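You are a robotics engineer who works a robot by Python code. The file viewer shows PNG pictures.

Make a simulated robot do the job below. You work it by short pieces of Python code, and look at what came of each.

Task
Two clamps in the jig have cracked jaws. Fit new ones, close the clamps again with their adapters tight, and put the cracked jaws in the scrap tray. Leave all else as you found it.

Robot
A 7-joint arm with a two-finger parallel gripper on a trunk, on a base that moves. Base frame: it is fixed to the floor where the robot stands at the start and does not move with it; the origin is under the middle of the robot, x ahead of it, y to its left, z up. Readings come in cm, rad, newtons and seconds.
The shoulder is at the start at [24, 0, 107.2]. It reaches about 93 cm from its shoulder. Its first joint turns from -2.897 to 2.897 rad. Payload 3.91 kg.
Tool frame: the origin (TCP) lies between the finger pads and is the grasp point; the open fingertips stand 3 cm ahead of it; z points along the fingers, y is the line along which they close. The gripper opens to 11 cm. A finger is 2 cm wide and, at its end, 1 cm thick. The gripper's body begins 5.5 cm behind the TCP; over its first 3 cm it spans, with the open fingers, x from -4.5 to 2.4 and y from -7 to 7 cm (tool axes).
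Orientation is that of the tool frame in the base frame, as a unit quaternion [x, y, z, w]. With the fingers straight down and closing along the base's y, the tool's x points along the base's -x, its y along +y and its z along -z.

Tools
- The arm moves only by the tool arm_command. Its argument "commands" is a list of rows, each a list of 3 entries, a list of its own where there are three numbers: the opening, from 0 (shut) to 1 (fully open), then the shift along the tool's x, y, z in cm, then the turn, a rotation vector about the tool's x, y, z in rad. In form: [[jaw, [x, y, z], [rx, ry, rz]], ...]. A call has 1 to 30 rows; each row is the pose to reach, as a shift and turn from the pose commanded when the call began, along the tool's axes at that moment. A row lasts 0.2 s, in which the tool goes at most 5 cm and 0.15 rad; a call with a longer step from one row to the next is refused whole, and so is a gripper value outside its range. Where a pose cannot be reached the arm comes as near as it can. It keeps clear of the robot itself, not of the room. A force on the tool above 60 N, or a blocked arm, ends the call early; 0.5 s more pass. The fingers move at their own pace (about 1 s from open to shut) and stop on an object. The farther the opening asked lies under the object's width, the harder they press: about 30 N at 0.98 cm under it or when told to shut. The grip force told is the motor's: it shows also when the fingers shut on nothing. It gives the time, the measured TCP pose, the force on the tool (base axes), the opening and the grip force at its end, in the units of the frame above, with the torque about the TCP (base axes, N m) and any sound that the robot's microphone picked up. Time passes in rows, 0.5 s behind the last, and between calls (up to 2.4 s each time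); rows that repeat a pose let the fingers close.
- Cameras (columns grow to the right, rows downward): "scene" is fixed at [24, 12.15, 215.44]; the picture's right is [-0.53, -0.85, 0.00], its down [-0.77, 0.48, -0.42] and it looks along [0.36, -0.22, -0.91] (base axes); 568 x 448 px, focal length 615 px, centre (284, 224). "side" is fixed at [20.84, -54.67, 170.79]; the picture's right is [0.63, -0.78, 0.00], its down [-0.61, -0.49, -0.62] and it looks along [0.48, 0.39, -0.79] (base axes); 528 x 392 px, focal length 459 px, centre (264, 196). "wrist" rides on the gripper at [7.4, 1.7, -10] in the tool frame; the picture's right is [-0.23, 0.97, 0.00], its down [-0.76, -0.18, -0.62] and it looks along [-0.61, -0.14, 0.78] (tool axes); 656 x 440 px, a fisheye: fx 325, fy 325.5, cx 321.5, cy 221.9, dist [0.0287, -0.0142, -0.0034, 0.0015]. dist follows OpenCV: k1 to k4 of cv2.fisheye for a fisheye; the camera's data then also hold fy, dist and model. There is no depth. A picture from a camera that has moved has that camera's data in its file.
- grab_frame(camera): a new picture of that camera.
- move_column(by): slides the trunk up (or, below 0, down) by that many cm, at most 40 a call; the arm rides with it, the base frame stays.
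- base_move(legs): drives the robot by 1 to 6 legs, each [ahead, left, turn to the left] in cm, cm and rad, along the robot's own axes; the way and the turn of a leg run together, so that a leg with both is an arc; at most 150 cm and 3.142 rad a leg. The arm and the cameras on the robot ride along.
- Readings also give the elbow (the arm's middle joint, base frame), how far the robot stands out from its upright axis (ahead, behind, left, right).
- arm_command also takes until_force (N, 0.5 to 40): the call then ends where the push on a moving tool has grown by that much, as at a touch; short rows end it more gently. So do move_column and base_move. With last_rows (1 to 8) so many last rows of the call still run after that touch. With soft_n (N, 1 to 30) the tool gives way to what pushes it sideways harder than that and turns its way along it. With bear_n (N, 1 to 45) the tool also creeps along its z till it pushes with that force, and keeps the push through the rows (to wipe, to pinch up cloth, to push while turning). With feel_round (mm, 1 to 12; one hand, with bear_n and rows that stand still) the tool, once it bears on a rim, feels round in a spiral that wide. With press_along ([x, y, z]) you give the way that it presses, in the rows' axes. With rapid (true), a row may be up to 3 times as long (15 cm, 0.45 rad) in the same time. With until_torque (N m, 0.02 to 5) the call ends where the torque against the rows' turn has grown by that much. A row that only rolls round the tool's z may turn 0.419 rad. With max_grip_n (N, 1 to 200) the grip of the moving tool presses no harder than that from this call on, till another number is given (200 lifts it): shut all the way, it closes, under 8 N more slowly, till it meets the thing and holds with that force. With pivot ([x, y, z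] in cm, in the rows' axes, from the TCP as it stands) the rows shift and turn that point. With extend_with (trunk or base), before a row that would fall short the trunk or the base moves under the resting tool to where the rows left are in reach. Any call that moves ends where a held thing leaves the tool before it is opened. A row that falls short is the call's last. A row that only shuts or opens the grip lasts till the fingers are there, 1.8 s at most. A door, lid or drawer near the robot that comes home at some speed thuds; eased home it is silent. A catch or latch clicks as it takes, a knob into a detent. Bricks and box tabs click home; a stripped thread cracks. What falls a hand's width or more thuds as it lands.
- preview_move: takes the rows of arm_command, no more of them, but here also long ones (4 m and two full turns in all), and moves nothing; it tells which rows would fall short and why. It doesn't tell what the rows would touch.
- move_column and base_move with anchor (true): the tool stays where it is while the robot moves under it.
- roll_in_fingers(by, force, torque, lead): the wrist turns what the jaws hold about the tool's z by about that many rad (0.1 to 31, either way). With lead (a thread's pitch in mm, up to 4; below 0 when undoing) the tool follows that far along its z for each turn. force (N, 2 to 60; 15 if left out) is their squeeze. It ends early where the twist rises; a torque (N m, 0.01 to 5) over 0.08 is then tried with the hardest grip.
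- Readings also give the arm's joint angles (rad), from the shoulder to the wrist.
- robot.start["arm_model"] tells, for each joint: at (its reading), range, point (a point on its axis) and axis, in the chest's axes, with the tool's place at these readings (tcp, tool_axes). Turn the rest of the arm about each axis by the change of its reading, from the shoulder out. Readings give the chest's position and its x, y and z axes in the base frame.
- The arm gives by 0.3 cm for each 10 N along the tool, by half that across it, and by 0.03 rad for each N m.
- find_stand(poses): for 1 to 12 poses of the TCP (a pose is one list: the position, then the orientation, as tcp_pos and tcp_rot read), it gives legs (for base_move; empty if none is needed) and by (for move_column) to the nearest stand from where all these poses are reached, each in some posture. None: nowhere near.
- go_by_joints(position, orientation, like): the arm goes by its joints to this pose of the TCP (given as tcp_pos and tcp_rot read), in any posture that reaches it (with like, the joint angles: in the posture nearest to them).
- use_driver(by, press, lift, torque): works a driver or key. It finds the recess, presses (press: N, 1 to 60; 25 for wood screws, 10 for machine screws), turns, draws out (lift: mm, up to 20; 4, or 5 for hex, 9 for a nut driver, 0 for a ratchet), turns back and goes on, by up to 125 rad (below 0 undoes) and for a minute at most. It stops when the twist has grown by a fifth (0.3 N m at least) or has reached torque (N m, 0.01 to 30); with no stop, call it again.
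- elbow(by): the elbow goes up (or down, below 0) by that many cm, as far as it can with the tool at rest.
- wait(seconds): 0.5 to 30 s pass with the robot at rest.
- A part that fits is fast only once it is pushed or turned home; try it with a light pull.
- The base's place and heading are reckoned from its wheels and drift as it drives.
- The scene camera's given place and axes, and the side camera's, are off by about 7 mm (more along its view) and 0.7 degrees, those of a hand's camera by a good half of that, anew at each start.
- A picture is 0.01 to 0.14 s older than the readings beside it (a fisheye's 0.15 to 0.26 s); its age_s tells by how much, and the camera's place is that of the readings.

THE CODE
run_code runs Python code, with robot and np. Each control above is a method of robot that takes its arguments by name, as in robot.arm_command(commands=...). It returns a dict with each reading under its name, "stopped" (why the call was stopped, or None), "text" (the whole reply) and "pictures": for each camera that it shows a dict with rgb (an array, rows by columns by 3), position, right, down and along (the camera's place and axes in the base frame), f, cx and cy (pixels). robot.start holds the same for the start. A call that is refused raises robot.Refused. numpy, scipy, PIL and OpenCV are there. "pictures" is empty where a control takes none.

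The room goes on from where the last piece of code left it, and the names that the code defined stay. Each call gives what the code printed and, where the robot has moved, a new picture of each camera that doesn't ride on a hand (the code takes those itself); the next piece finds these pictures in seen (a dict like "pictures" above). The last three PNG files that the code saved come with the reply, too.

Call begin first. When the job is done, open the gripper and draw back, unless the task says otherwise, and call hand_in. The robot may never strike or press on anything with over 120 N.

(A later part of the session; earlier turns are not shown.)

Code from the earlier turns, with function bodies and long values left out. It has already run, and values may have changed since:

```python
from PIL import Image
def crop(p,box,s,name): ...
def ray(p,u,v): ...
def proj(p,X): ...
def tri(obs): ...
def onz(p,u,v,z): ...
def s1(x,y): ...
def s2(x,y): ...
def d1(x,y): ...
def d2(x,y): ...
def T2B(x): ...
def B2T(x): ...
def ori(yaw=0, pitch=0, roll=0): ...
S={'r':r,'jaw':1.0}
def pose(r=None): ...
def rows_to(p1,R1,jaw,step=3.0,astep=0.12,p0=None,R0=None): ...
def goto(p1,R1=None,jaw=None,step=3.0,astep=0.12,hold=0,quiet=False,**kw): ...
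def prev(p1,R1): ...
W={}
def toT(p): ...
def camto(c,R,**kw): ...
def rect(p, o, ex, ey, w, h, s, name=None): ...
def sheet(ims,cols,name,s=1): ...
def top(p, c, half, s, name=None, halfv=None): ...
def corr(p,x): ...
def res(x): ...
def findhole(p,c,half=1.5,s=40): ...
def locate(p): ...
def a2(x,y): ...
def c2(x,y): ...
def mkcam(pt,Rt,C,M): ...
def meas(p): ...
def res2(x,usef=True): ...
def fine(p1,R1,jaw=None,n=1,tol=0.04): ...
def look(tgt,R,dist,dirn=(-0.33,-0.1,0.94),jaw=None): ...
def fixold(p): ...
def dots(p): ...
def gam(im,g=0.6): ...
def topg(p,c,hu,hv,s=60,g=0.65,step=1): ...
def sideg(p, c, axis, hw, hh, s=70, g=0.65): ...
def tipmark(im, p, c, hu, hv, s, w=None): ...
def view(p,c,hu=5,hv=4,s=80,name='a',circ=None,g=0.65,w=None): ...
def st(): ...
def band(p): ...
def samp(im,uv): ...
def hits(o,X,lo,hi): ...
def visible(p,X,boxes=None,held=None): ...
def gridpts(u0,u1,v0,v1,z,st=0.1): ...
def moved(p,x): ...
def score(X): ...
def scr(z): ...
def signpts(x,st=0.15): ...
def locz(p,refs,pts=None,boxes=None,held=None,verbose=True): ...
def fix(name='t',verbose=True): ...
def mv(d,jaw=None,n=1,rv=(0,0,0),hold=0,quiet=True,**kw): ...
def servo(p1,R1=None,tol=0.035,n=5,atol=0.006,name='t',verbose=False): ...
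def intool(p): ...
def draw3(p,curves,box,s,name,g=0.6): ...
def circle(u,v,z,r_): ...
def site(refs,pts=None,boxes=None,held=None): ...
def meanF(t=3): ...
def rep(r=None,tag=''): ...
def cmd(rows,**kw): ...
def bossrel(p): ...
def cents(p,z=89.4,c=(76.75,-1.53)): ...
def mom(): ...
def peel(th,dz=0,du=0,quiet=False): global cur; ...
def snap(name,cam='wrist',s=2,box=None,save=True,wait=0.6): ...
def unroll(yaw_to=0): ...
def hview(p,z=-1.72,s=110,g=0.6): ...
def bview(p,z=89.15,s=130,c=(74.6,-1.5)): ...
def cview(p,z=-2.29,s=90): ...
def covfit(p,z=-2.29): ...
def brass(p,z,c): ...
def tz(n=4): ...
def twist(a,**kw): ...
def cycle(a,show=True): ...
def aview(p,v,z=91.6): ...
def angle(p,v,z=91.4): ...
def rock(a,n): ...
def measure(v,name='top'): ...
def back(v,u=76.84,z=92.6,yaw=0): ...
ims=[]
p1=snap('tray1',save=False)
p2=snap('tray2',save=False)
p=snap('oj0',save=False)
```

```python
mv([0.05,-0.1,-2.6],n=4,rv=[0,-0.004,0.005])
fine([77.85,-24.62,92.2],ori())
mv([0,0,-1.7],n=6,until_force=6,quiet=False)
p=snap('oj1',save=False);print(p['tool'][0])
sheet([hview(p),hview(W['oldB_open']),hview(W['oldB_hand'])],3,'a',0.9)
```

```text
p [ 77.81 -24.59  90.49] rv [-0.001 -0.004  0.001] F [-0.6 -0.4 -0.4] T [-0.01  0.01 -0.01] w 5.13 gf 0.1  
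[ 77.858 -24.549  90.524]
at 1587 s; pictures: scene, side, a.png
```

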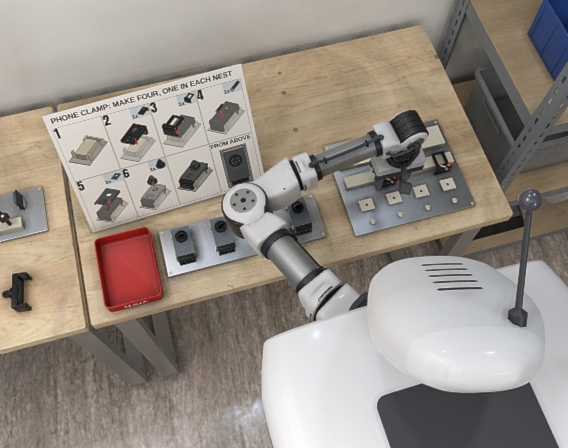

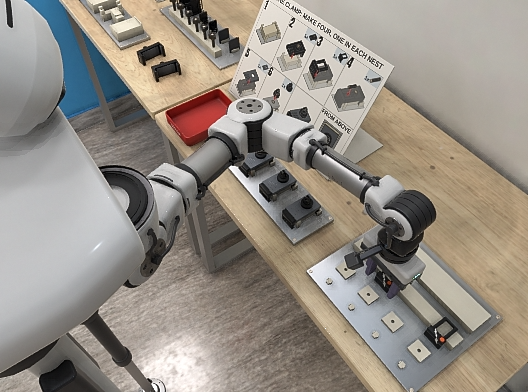

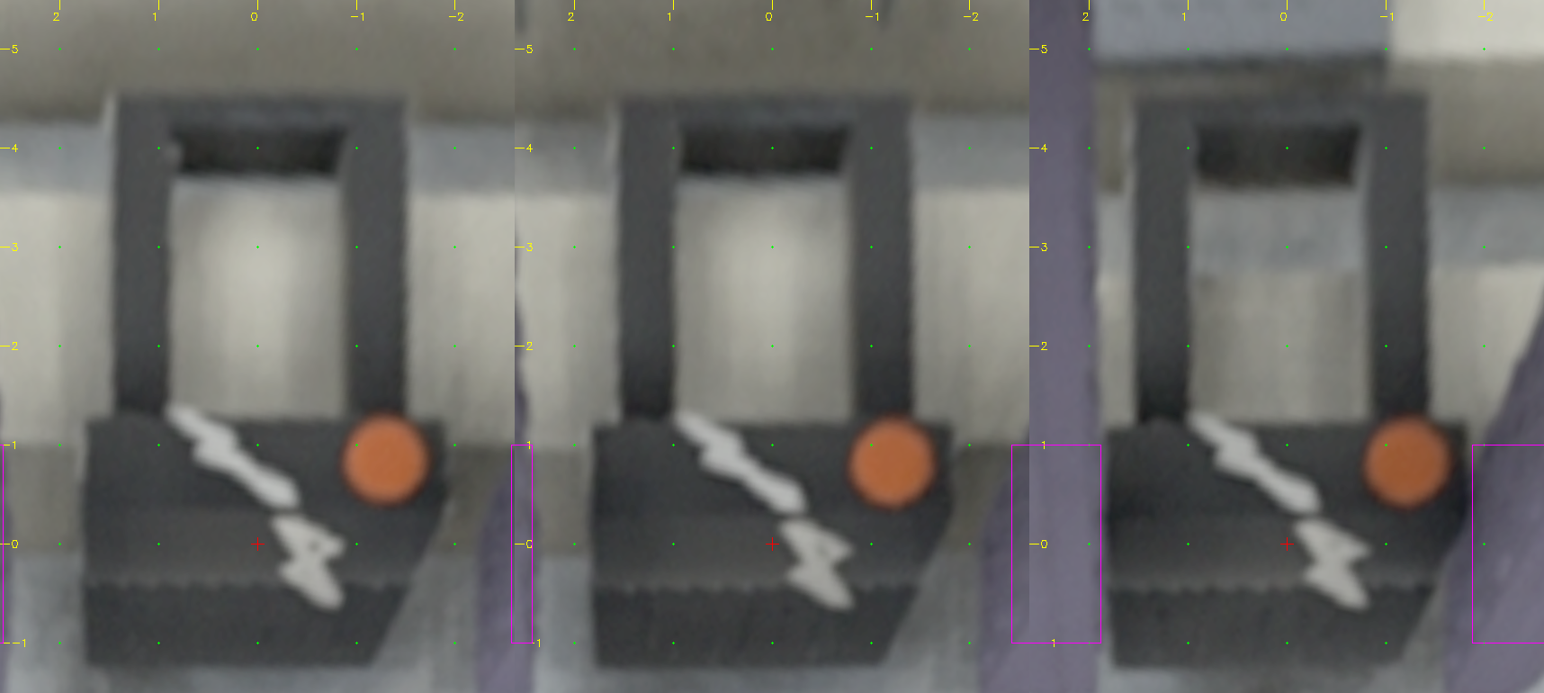

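```python
mv([0,-0.05,0],jaw=0.39,n=1,hold=1)
cmd([[0.0,[0,0,0],[0,0,0]]]*3,max_grip_n=15);rep()
mv([0,0,3],n=5,quiet=False)
goto([77.5,-24.6,101],ori(),quiet=True)
p=snap('oj2',save=False)
goto([75,38.2,101],ori(),step=2.5)
print(prev([75,38.2,90.2],ori(pitch=-0.3)))
goto([75,38.2,96],ori(pitch=-0.3),step=1.5,astep=0.06,hold=1)
p2=snap('oj3',save=False);crop(p2,(0,0,656,440),1.6,'b.png')
sheet([hview(p),hview(p2)],2,'a',0.7);print(S['r']['joint angles'],S['r']['elbow'])
```

```text
p [ 77.8  -24.65  90.5 ] rv [-0.001 -0.004  0.001] Fm [-0.   0.1 -0.1] T [0.   0.02 0.02] w 3.75 gf 13.2  
 p [ 77.73 -24.38  93.53] rv [-0.001 -0.004  0.001] F [-0.2 -0.5 -0.6] T [-0.   -0.02  0.03] w 3.75 gf 12.8  
 p [ 74.98  38.19 100.9 ] rv [ 0.    -0.002  0.001] F [ 0.  -0.4  0.8] T [0.01 0.   0.02] w 3.75 gf 13.3  
every row is in reach
 p [74.83 38.48 96.26] rv [0.006 0.297 0.   ] F [ 1.  -0.2 -0.5] T [-0.03 -0.01  0.01] w 3.75 gf 13.6  
[-1.44, 1.74, 1.674, 1.36, -1.721, -1.799, 0.117] [52.56, 16.12, 117.55]
at 1600 s; pictures: scene, side, b.png, a.png
```

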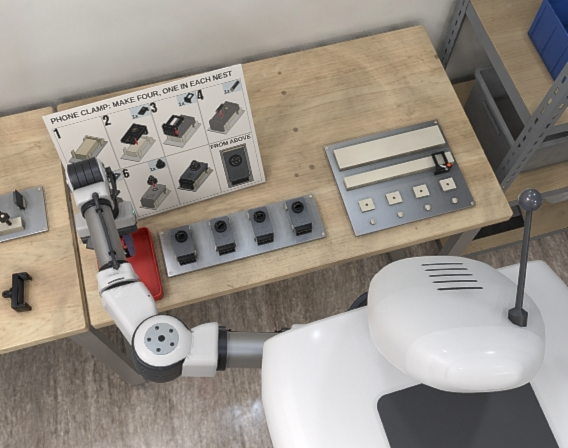

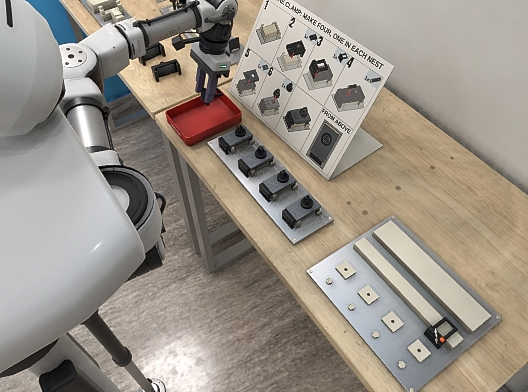

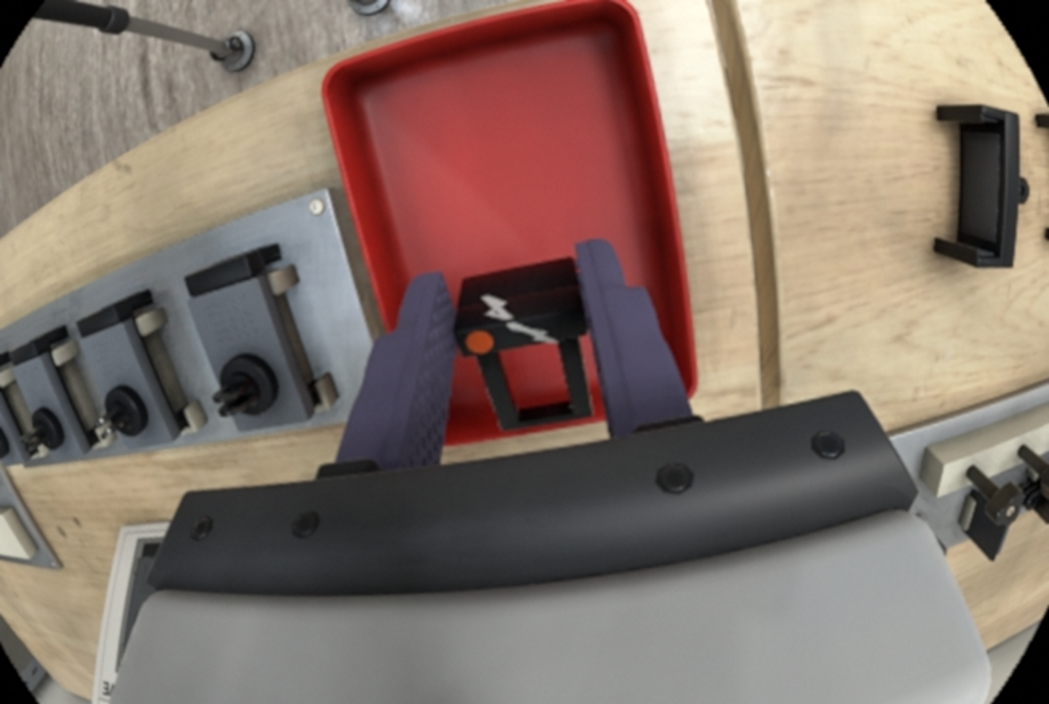

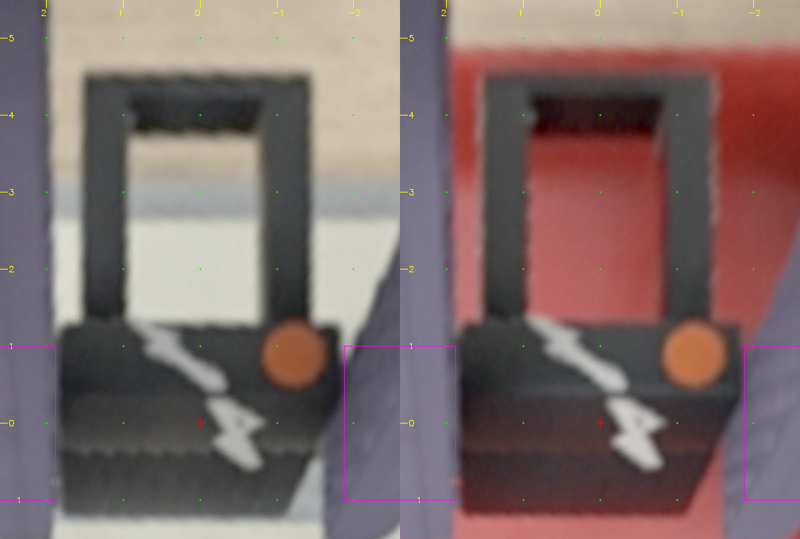

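```python
mv([0.3,-0.2,-4.7],n=5,quiet=False)
mv([0,0,-2.2],n=16,until_force=2.5,quiet=False)
print(meanF(1))
cmd([[0.46,[0,0,0],[0,0,0]]]*3);rep()
mv([0,0,7],n=6,quiet=False)
p=snap('oj4',save=False);crop(p,(0,0,656,440),1.6,'b.png')
view(p,[74,38,86.5],hu=10,hv=8,s=38,name='a')
```

```text
p [75.21 38.18 91.36] rv [0.002 0.297 0.   ] F [-0.2  0.9  0.5] T [-0.04 -0.01  0.01] w 3.75 gf 13.4  
 p [75.23 38.11 90.15] rv [0.004 0.295 0.   ] F [-0.1  0.2  0.5] T [-0.05  0.02  0.02] w 3.75 gf 13.0 STOP stopped in row 11: the force on the tool changed by as much  
[ 0.147 -0.206  0.62 ]
 p [75.23 38.11 90.15] rv [0.002 0.295 0.   ] Fm [ 0.3 -0.   0.1] T [-0.01  0.02 -0.03] w 5.06 gf 0.0  
 p [75.3  38.22 97.19] rv [0.002 0.295 0.   ] F [-0.2  0.   0.1] T [ 0.01  0.01 -0.01] w 5.06 gf 0.1
at 1609 s; pictures: scene, side, b.png, a.png
```

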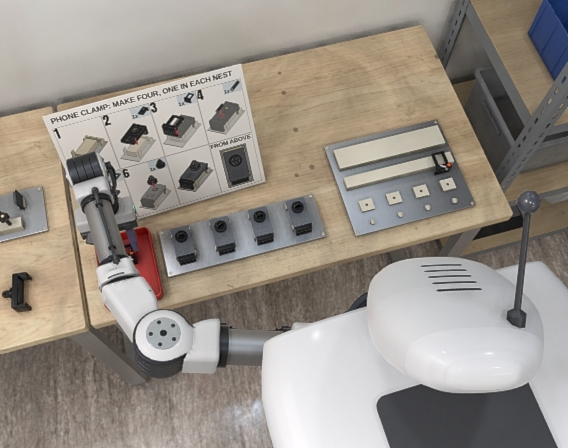

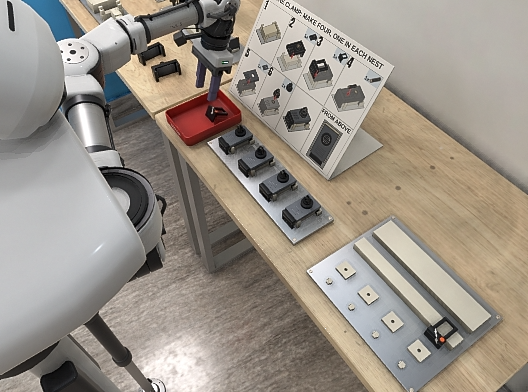

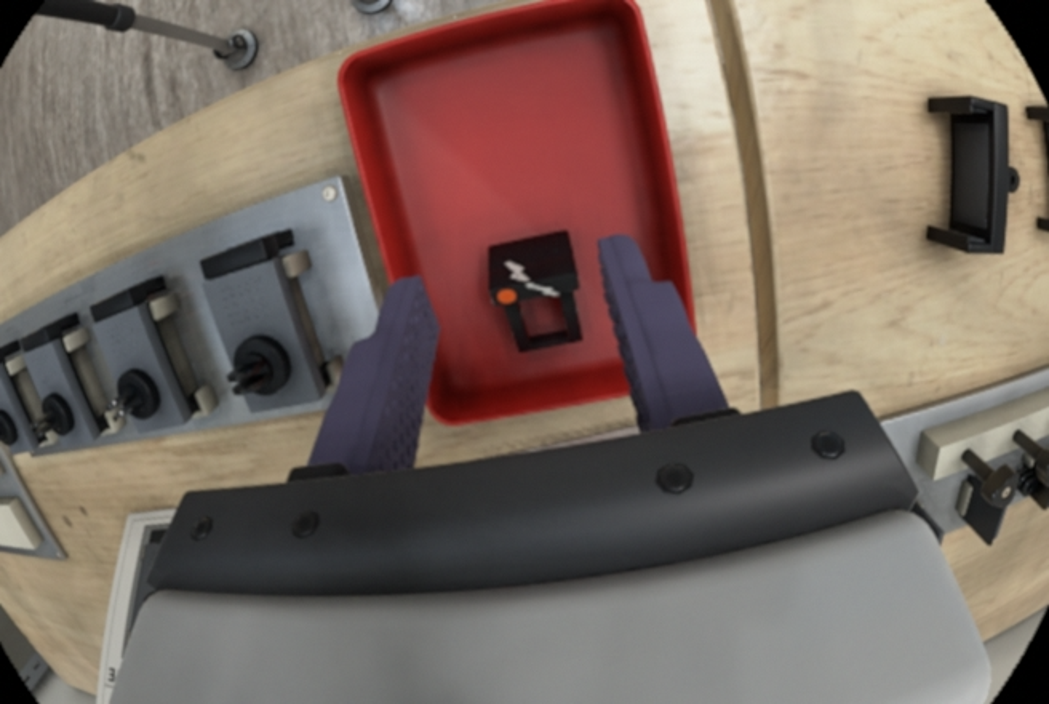

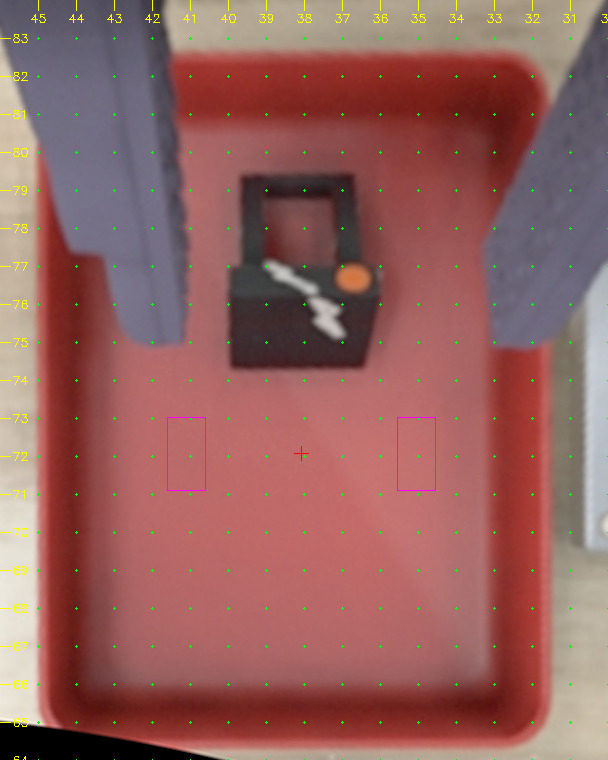

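```python
goto([75,38,101],ori(),jaw=0.47,astep=0.06,quiet=True)
goto([77.88,-38.25,101],ori(),jaw=0.47,quiet=True)
goto([77.88,-38.25,95],ori(),jaw=0.47,hold=1)
p=snap('ok0',save=False)
crop(p,(0,0,656,440),1.6,'b.png')
sheet([view(p,[79,-38.3,88.8],hu=4.5,hv=3.5,s=80,name=None),view(W['oldA_put'],[79,-38.3,88.8],hu=4.5,hv=3.5,s=80,name=None)],2,'a');print(p['tool'][0],S['r']['elbow'])
```

```text
p [ 77.81 -38.42  94.95] rv [-0.006  0.001 -0.001] F [ 0.6 -0.1  0.5] T [ 0.01 -0.01  0.  ] w 5.15 gf 0.1  
[ 77.789 -38.387  94.977] [69.65, -23.92, 119.07]
at 1618 s; pictures: scene, side, b.png, a.png
```

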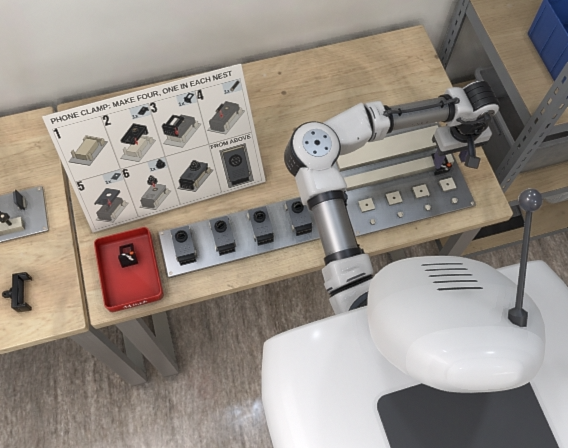

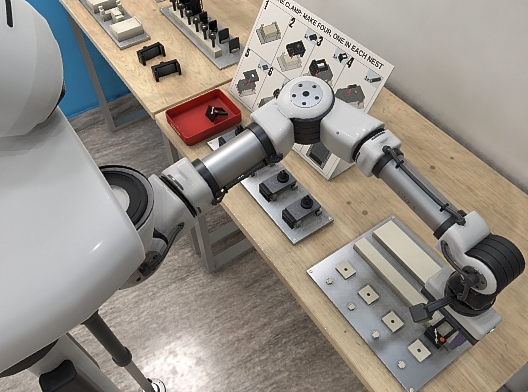

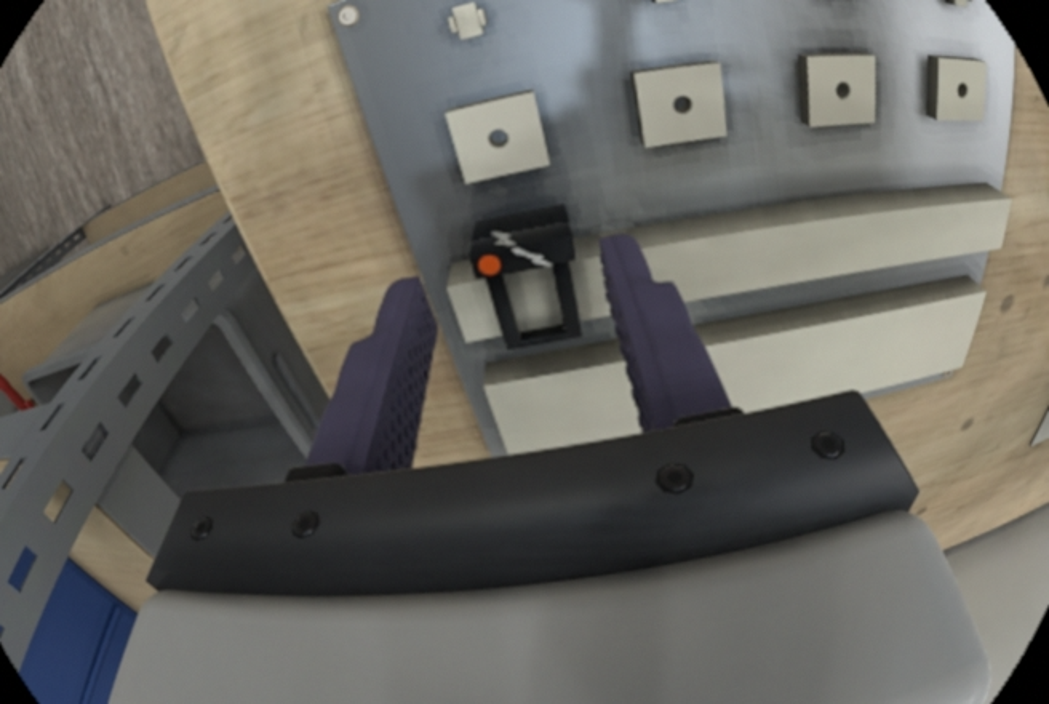

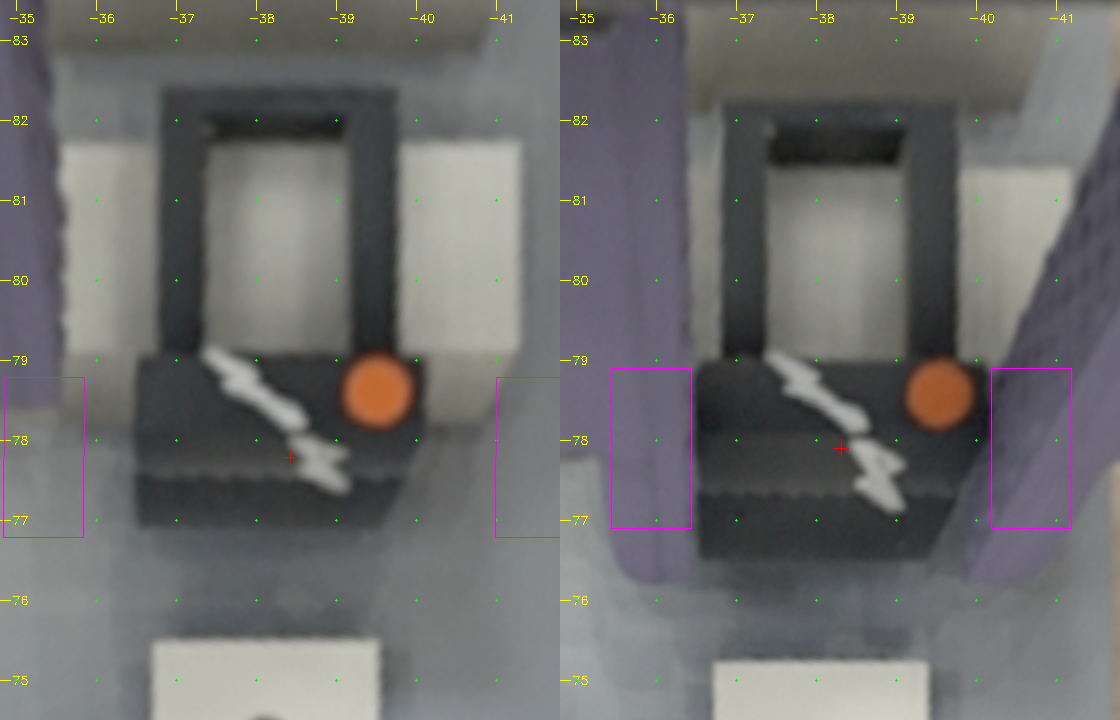

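```python
mv([0.1,0.08,-2.7],n=4)
fine([77.9,-38.31,92.1],ori())
mv([0,0,-1.75],n=6,until_force=6,quiet=False)
p=snap('ok1',save=False);print(p['tool'][0])
sheet([hview(p),hview(W['oldA_put'])],2,'a',0.9)
```

```text
p [ 77.86 -38.28  90.29] rv [ 0.005 -0.003 -0.001] F [ 0.1  0.2 -0.8] T [ 0.02 -0.03  0.01] w 5.15 gf 0.1  
[ 77.893 -38.319  90.313]
at 1622 s; pictures: scene, side, a.png
```

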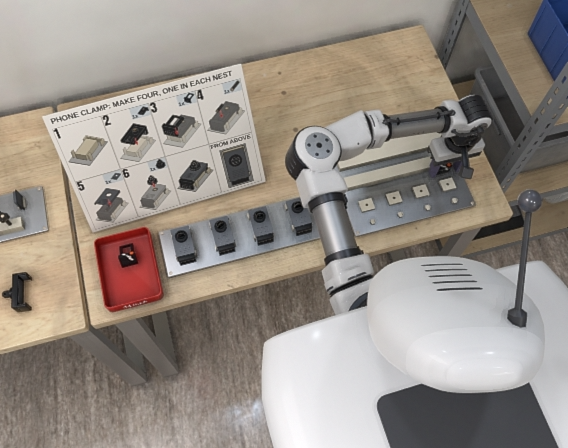

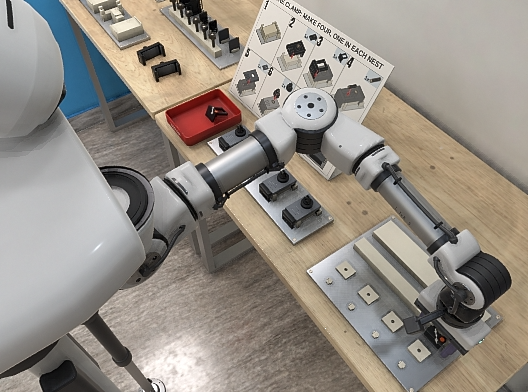

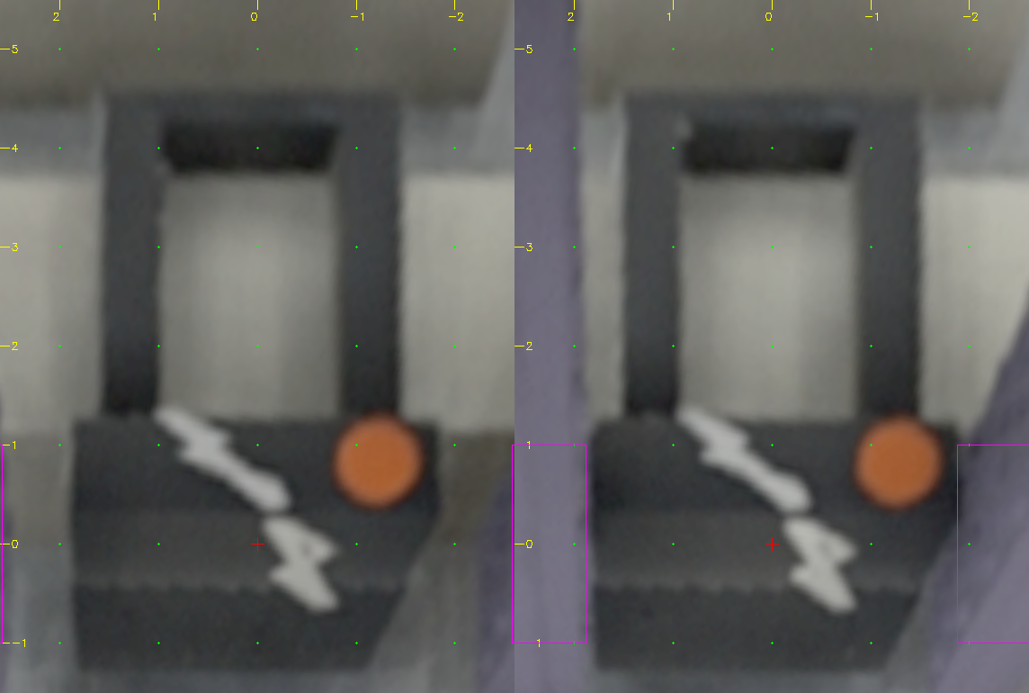

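```python
mv([0,0,0],jaw=0.39,n=1,hold=1)
cmd([[0.0,[0,0,0],[0,0,0]]]*3,max_grip_n=15);rep()
mv([0,0,3],n=5,quiet=False)
goto([77.5,-38,101],ori(),quiet=True)
goto([75,38.2,101],ori(),step=2.8)
print(prev([69,38.2,90.2],ori(pitch=-0.3)))
goto([69,38.2,96],ori(pitch=-0.3),step=1.5,astep=0.06,hold=1)
p2=snap('ok3',save=False);crop(p2,(0,0,656,440),1.6,'b.png')
view(p2,[74,38,86.5],hu=10,hv=8,s=38,name='a');print(S['r']['joint angles'],S['r']['elbow'])
```

```text
p [ 77.86 -38.28  90.28] rv [ 0.003 -0.004 -0.001] Fm [0.  0.1 0.1] T [-0.01 -0.03  0.01] w 3.77 gf 14.0  
 p [ 77.79 -38.4   93.28] rv [ 0.004 -0.001 -0.001] F [ 0.4 -0.6  0.2] T [ 0.    0.   -0.01] w 3.77 gf 14.1  
 p [ 74.57  37.96 101.22] rv [ 0.003 -0.004  0.008] F [ 0.   0.  -0.6] T [-0.01 -0.01 -0.01] w 3.77 gf 14.2  
every row is in reach
 p [69.   38.4  95.88] rv [ 0.001  0.307 -0.002] F [-1.2 -0.7  0.7] T [-0.04  0.01 -0.02] w 3.77 gf 14.4  
[-1.6, 1.789, 1.698, 1.541, -1.763, -1.756, 0.108] [47.29, 18.44, 118.97]
at 1635 s; pictures: scene, side, b.png, a.png
```

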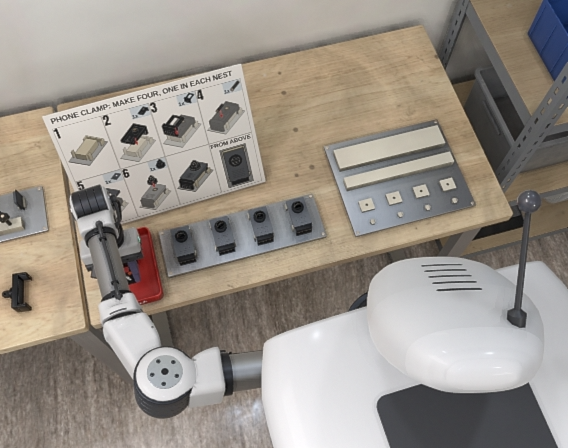

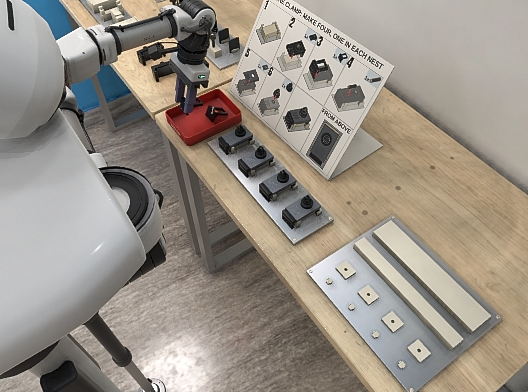

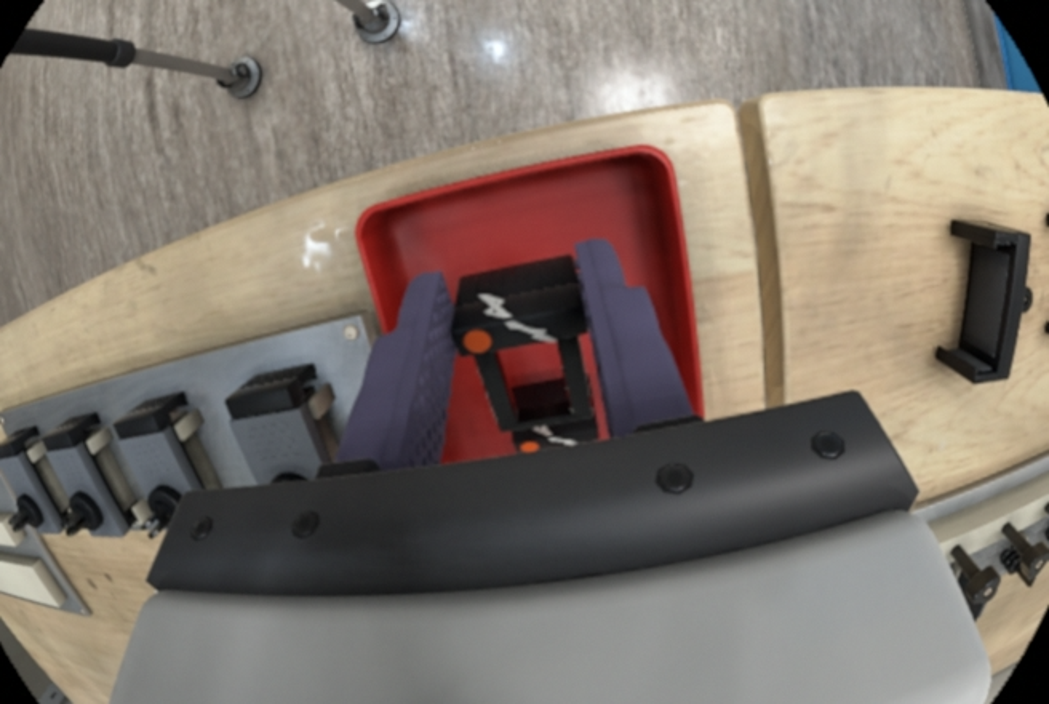

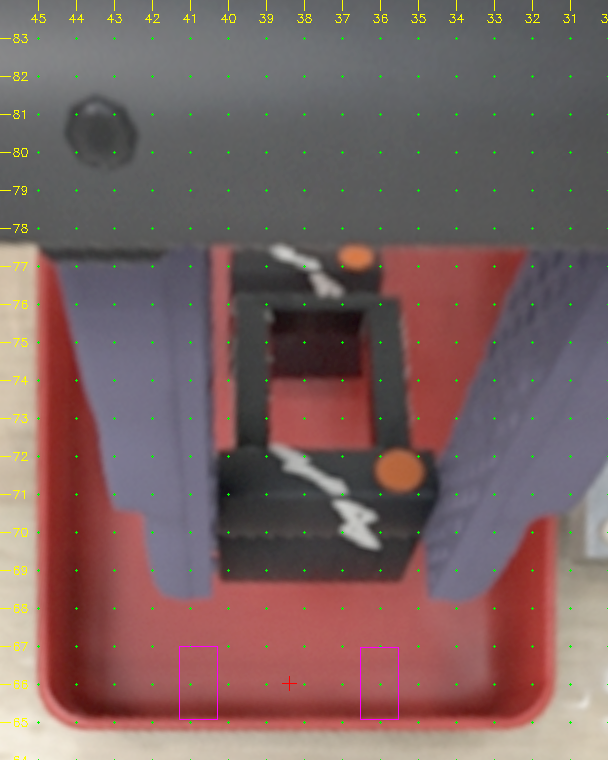

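```python
mv([0.1,-0.15,-4.5],n=5,quiet=False)
mv([0,0,-2.2],n=16,until_force=2.5,quiet=False)
print(meanF(1))
cmd([[0.46,[0,0,0],[0,0,0]]]*3);rep()
mv([0,0,8],n=6,quiet=False)
goto([73,36.5,102],ori(),jaw=1.0,astep=0.06,hold=1)
p=snap('ok4',save=False);crop(p,(0,0,656,440),1.6,'b.png')
sheet([view(p,[74,38,86.0],hu=10,hv=8,s=38,name=None),view(W['tray1'],[74,38,86.0],hu=10,hv=8,s=38,name=None)],2,'a')
```

```text
p [69.07 38.32 91.52] rv [ 0.001  0.307 -0.002] F [-0.1  0.7  0.1] T [ 0.01 -0.01  0.03] w 3.77 gf 14.6  
 p [69.08 38.25 90.05] rv [ 0.001  0.307 -0.002] F [ 1.2 -0.8  0.6] T [ 0.    0.   -0.04] w 3.77 gf 14.3 STOP stopped in row 12: the force on the tool changed by as much  
[-0.193  0.014  0.53 ]
 p [69.08 38.25 90.05] rv [-0.001  0.305 -0.   ] Fm [-0.1 -0.2  0.1] T [-0.01 -0.01  0.03] w 5.04 gf 0.1  
 p [68.97 38.19 97.99] rv [-0.001  0.305 -0.   ] F [0.2 0.5 1. ] T [ 0.    0.   -0.03] w 5.04 gf 0.0  
 p [ 72.97  36.38 102.15] rv [0.002 0.002 0.001] F [ 0.1 -0.5 -1.3] T [ 0.01 -0.01  0.  ] w 10.99 gf 0.0
at 1645 s; pictures: scene, side, b.png, a.png
```

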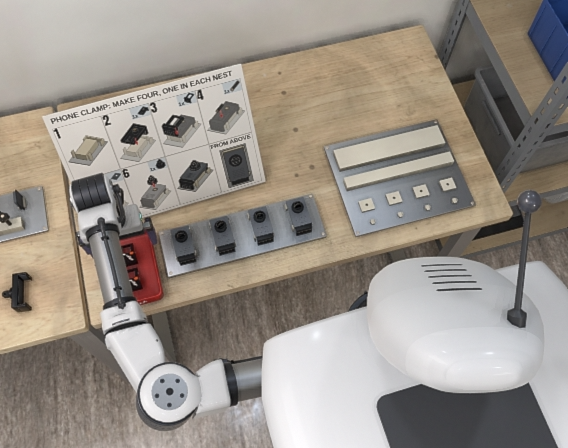

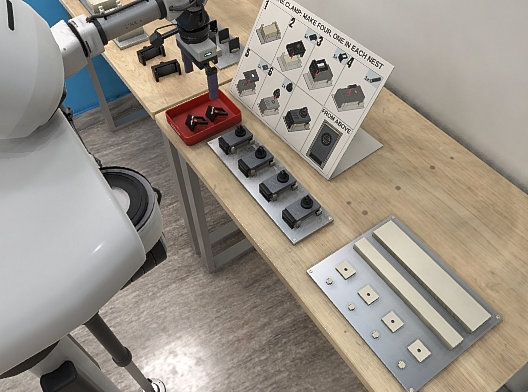

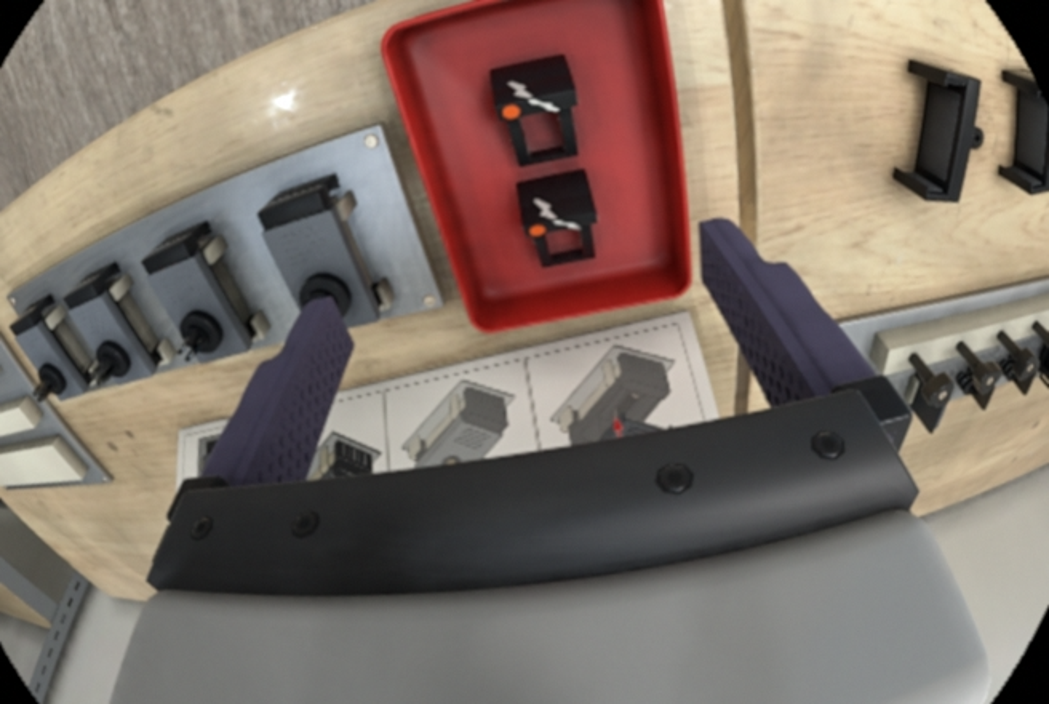

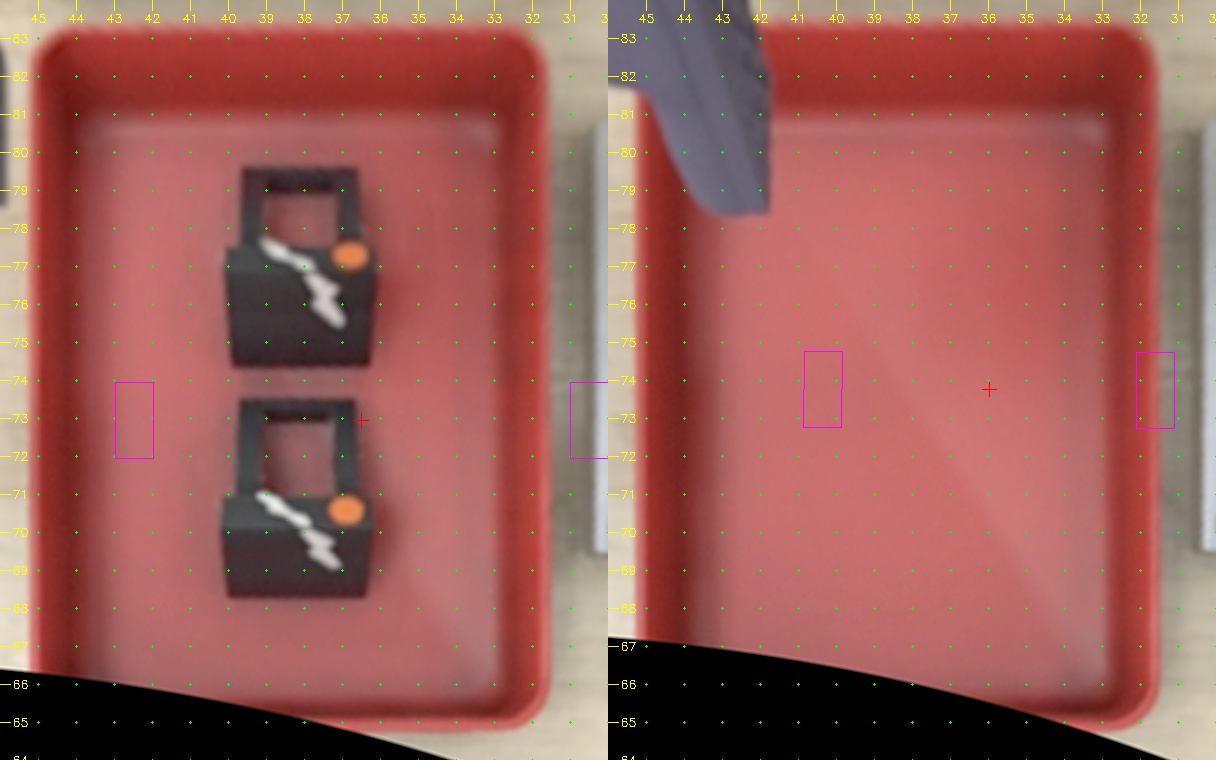

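```python
ims=[];ims2=[]
for v in (25.33,16.36,7.38,-1.55):
    goto([71.5,v-1.7,97.5],ori(),jaw=1.0,hold=1,quiet=True)
    p=snap('fin%d'%round(v),save=False)
    ims.append(np.array(Image.fromarray(gam(p['rgb'],0.6)).crop((255,110,425,300)).resize((425,475),Image.BICUBIC)))
    ims2.append(rect(p,[71.2,v+3.2,93],[0,-1,0],[0,0,-1],6.4,7.2,66,None))
sheet(ims,4,'a');sheet([gam(np.array(i),0.55) for i in ims2],4,'b');rep()
```

```text
p [71.5  -2.98 97.51] rv [-0.005  0.003 -0.003] Fm [0.1 0.5 0.4] T [ 0.01  0.   -0.01] w 10.99 gf 0.0
at 1653 s; pictures: scene, side, a.png, b.png
```

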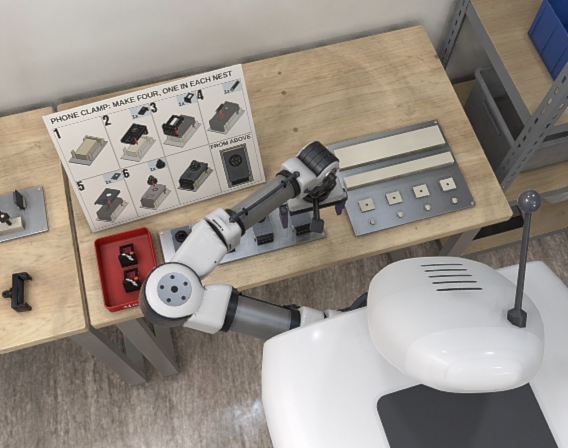

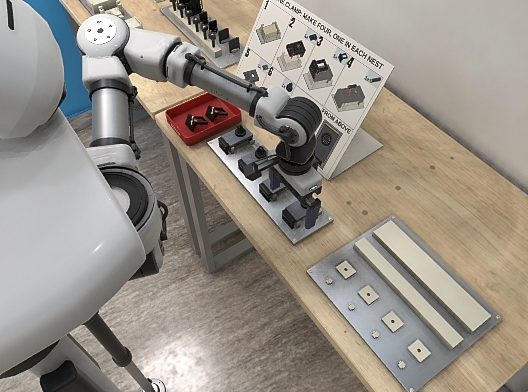

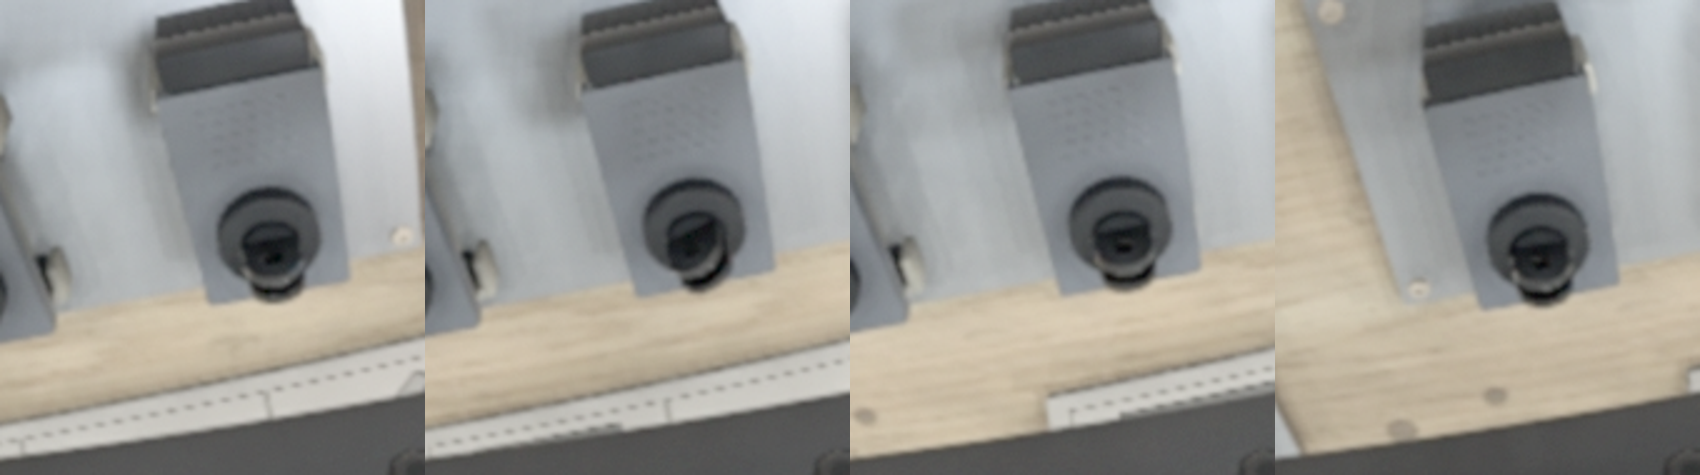

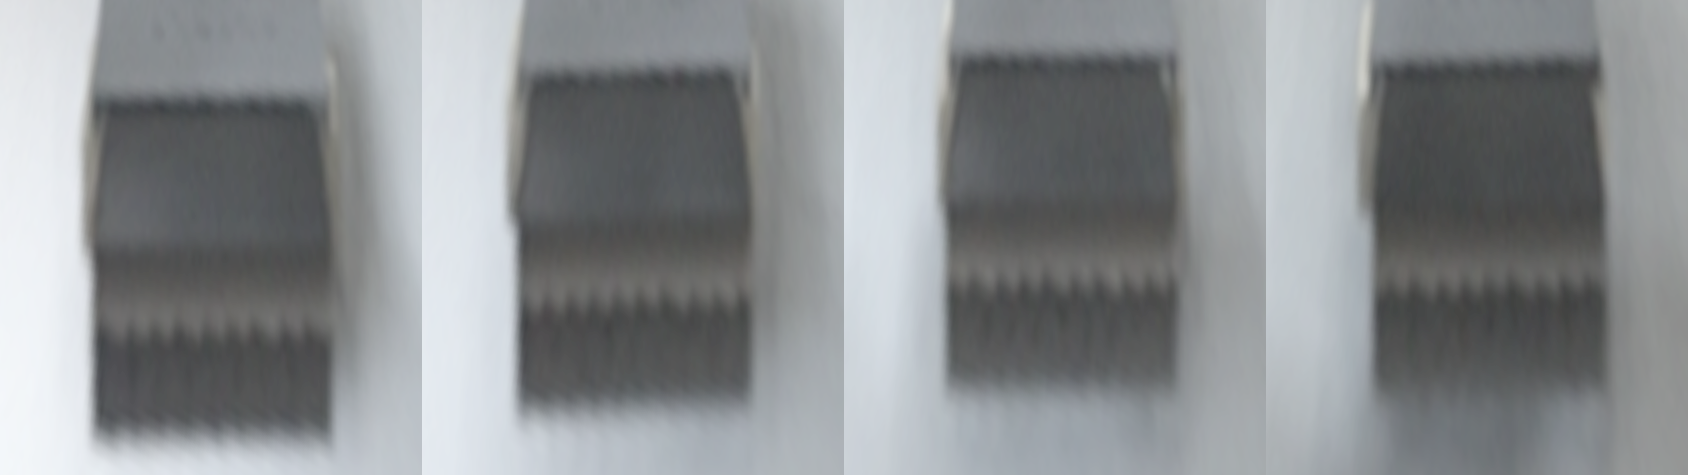

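```python
goto([71.5,-3,106],ori(),jaw=1.0,quiet=True)
print(prev([66,-22,114],ori()))
goto([66,-22,114],ori(),jaw=1.0,hold=1)
S['r']=robot.wait(seconds=15);rep()
a=robot.grab_frame(camera='side')['pictures']['side']['rgb'];b=robot.start['pictures']['side']['rgb']
c_=robot.grab_frame(camera='scene')['pictures']['scene']['rgb'];d_=robot.start['pictures']['scene']['rgb']
sheet([b,a],2,'a',1.5);sheet([d_,c_],2,'b',1.5)
```

```text
every row is in reach
 p [ 66.1  -22.17 113.94] rv [ 0.001 -0.008  0.001] F [ 0.9 -0.3  0.3] T [-0.02  0.    0.01] w 10.99 gf 0.0  
 p [ 66.07 -22.2  113.99] rv [ 0.001 -0.008 -0.001] Fm [ 0.  -0.1 -0. ] T [-0.    0.01  0.  ] w 10.99 gf 0.1
at 1671 s; pictures: scene, side, a.png, b.png
```

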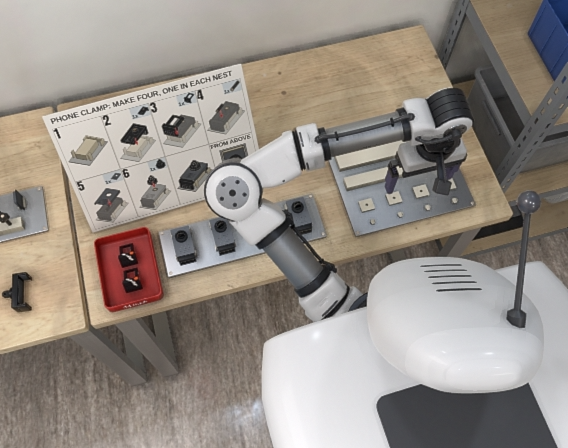

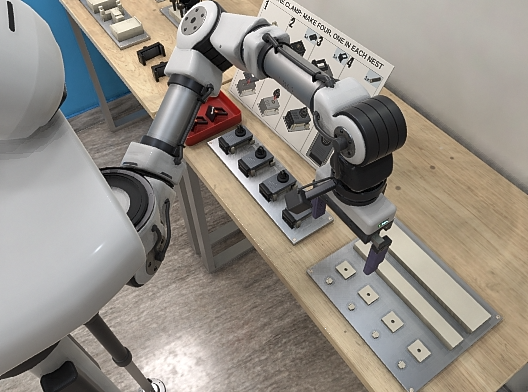

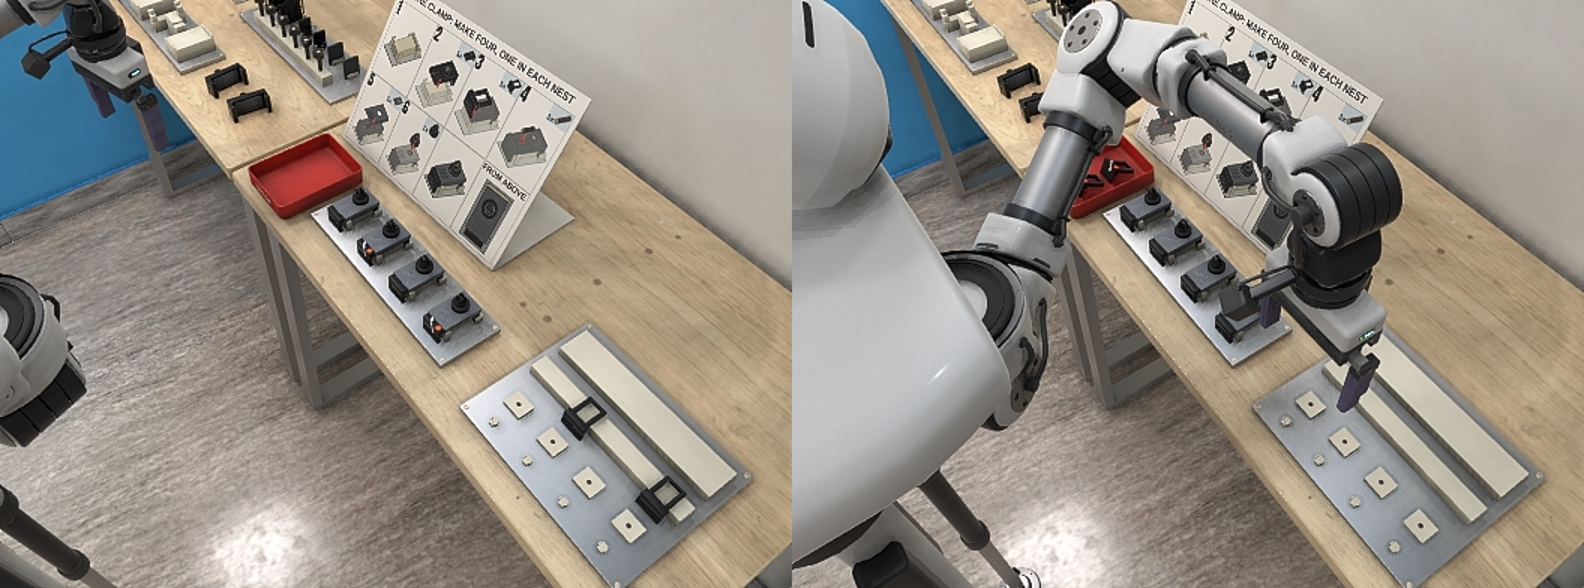

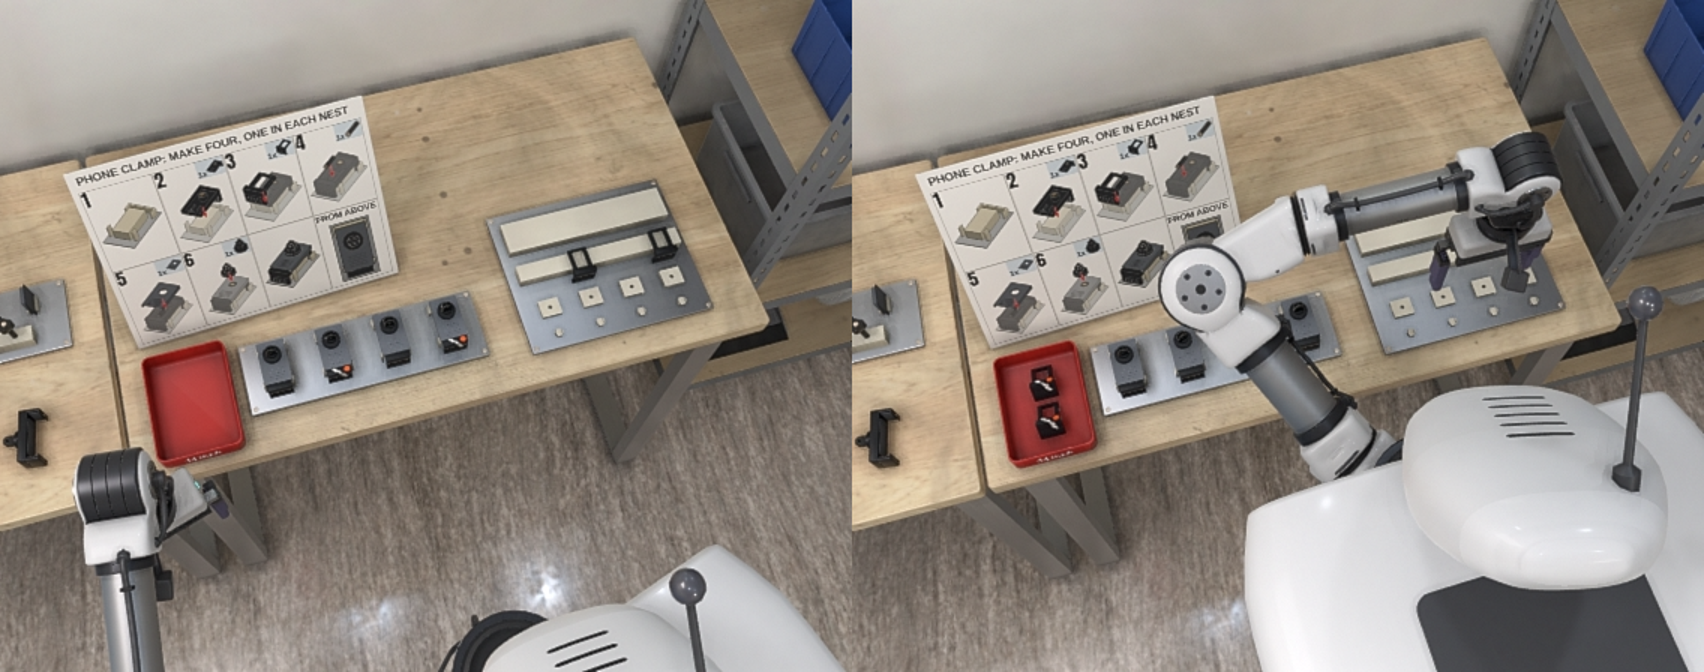

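Request:
hand_in()

```text
Handed in.
```

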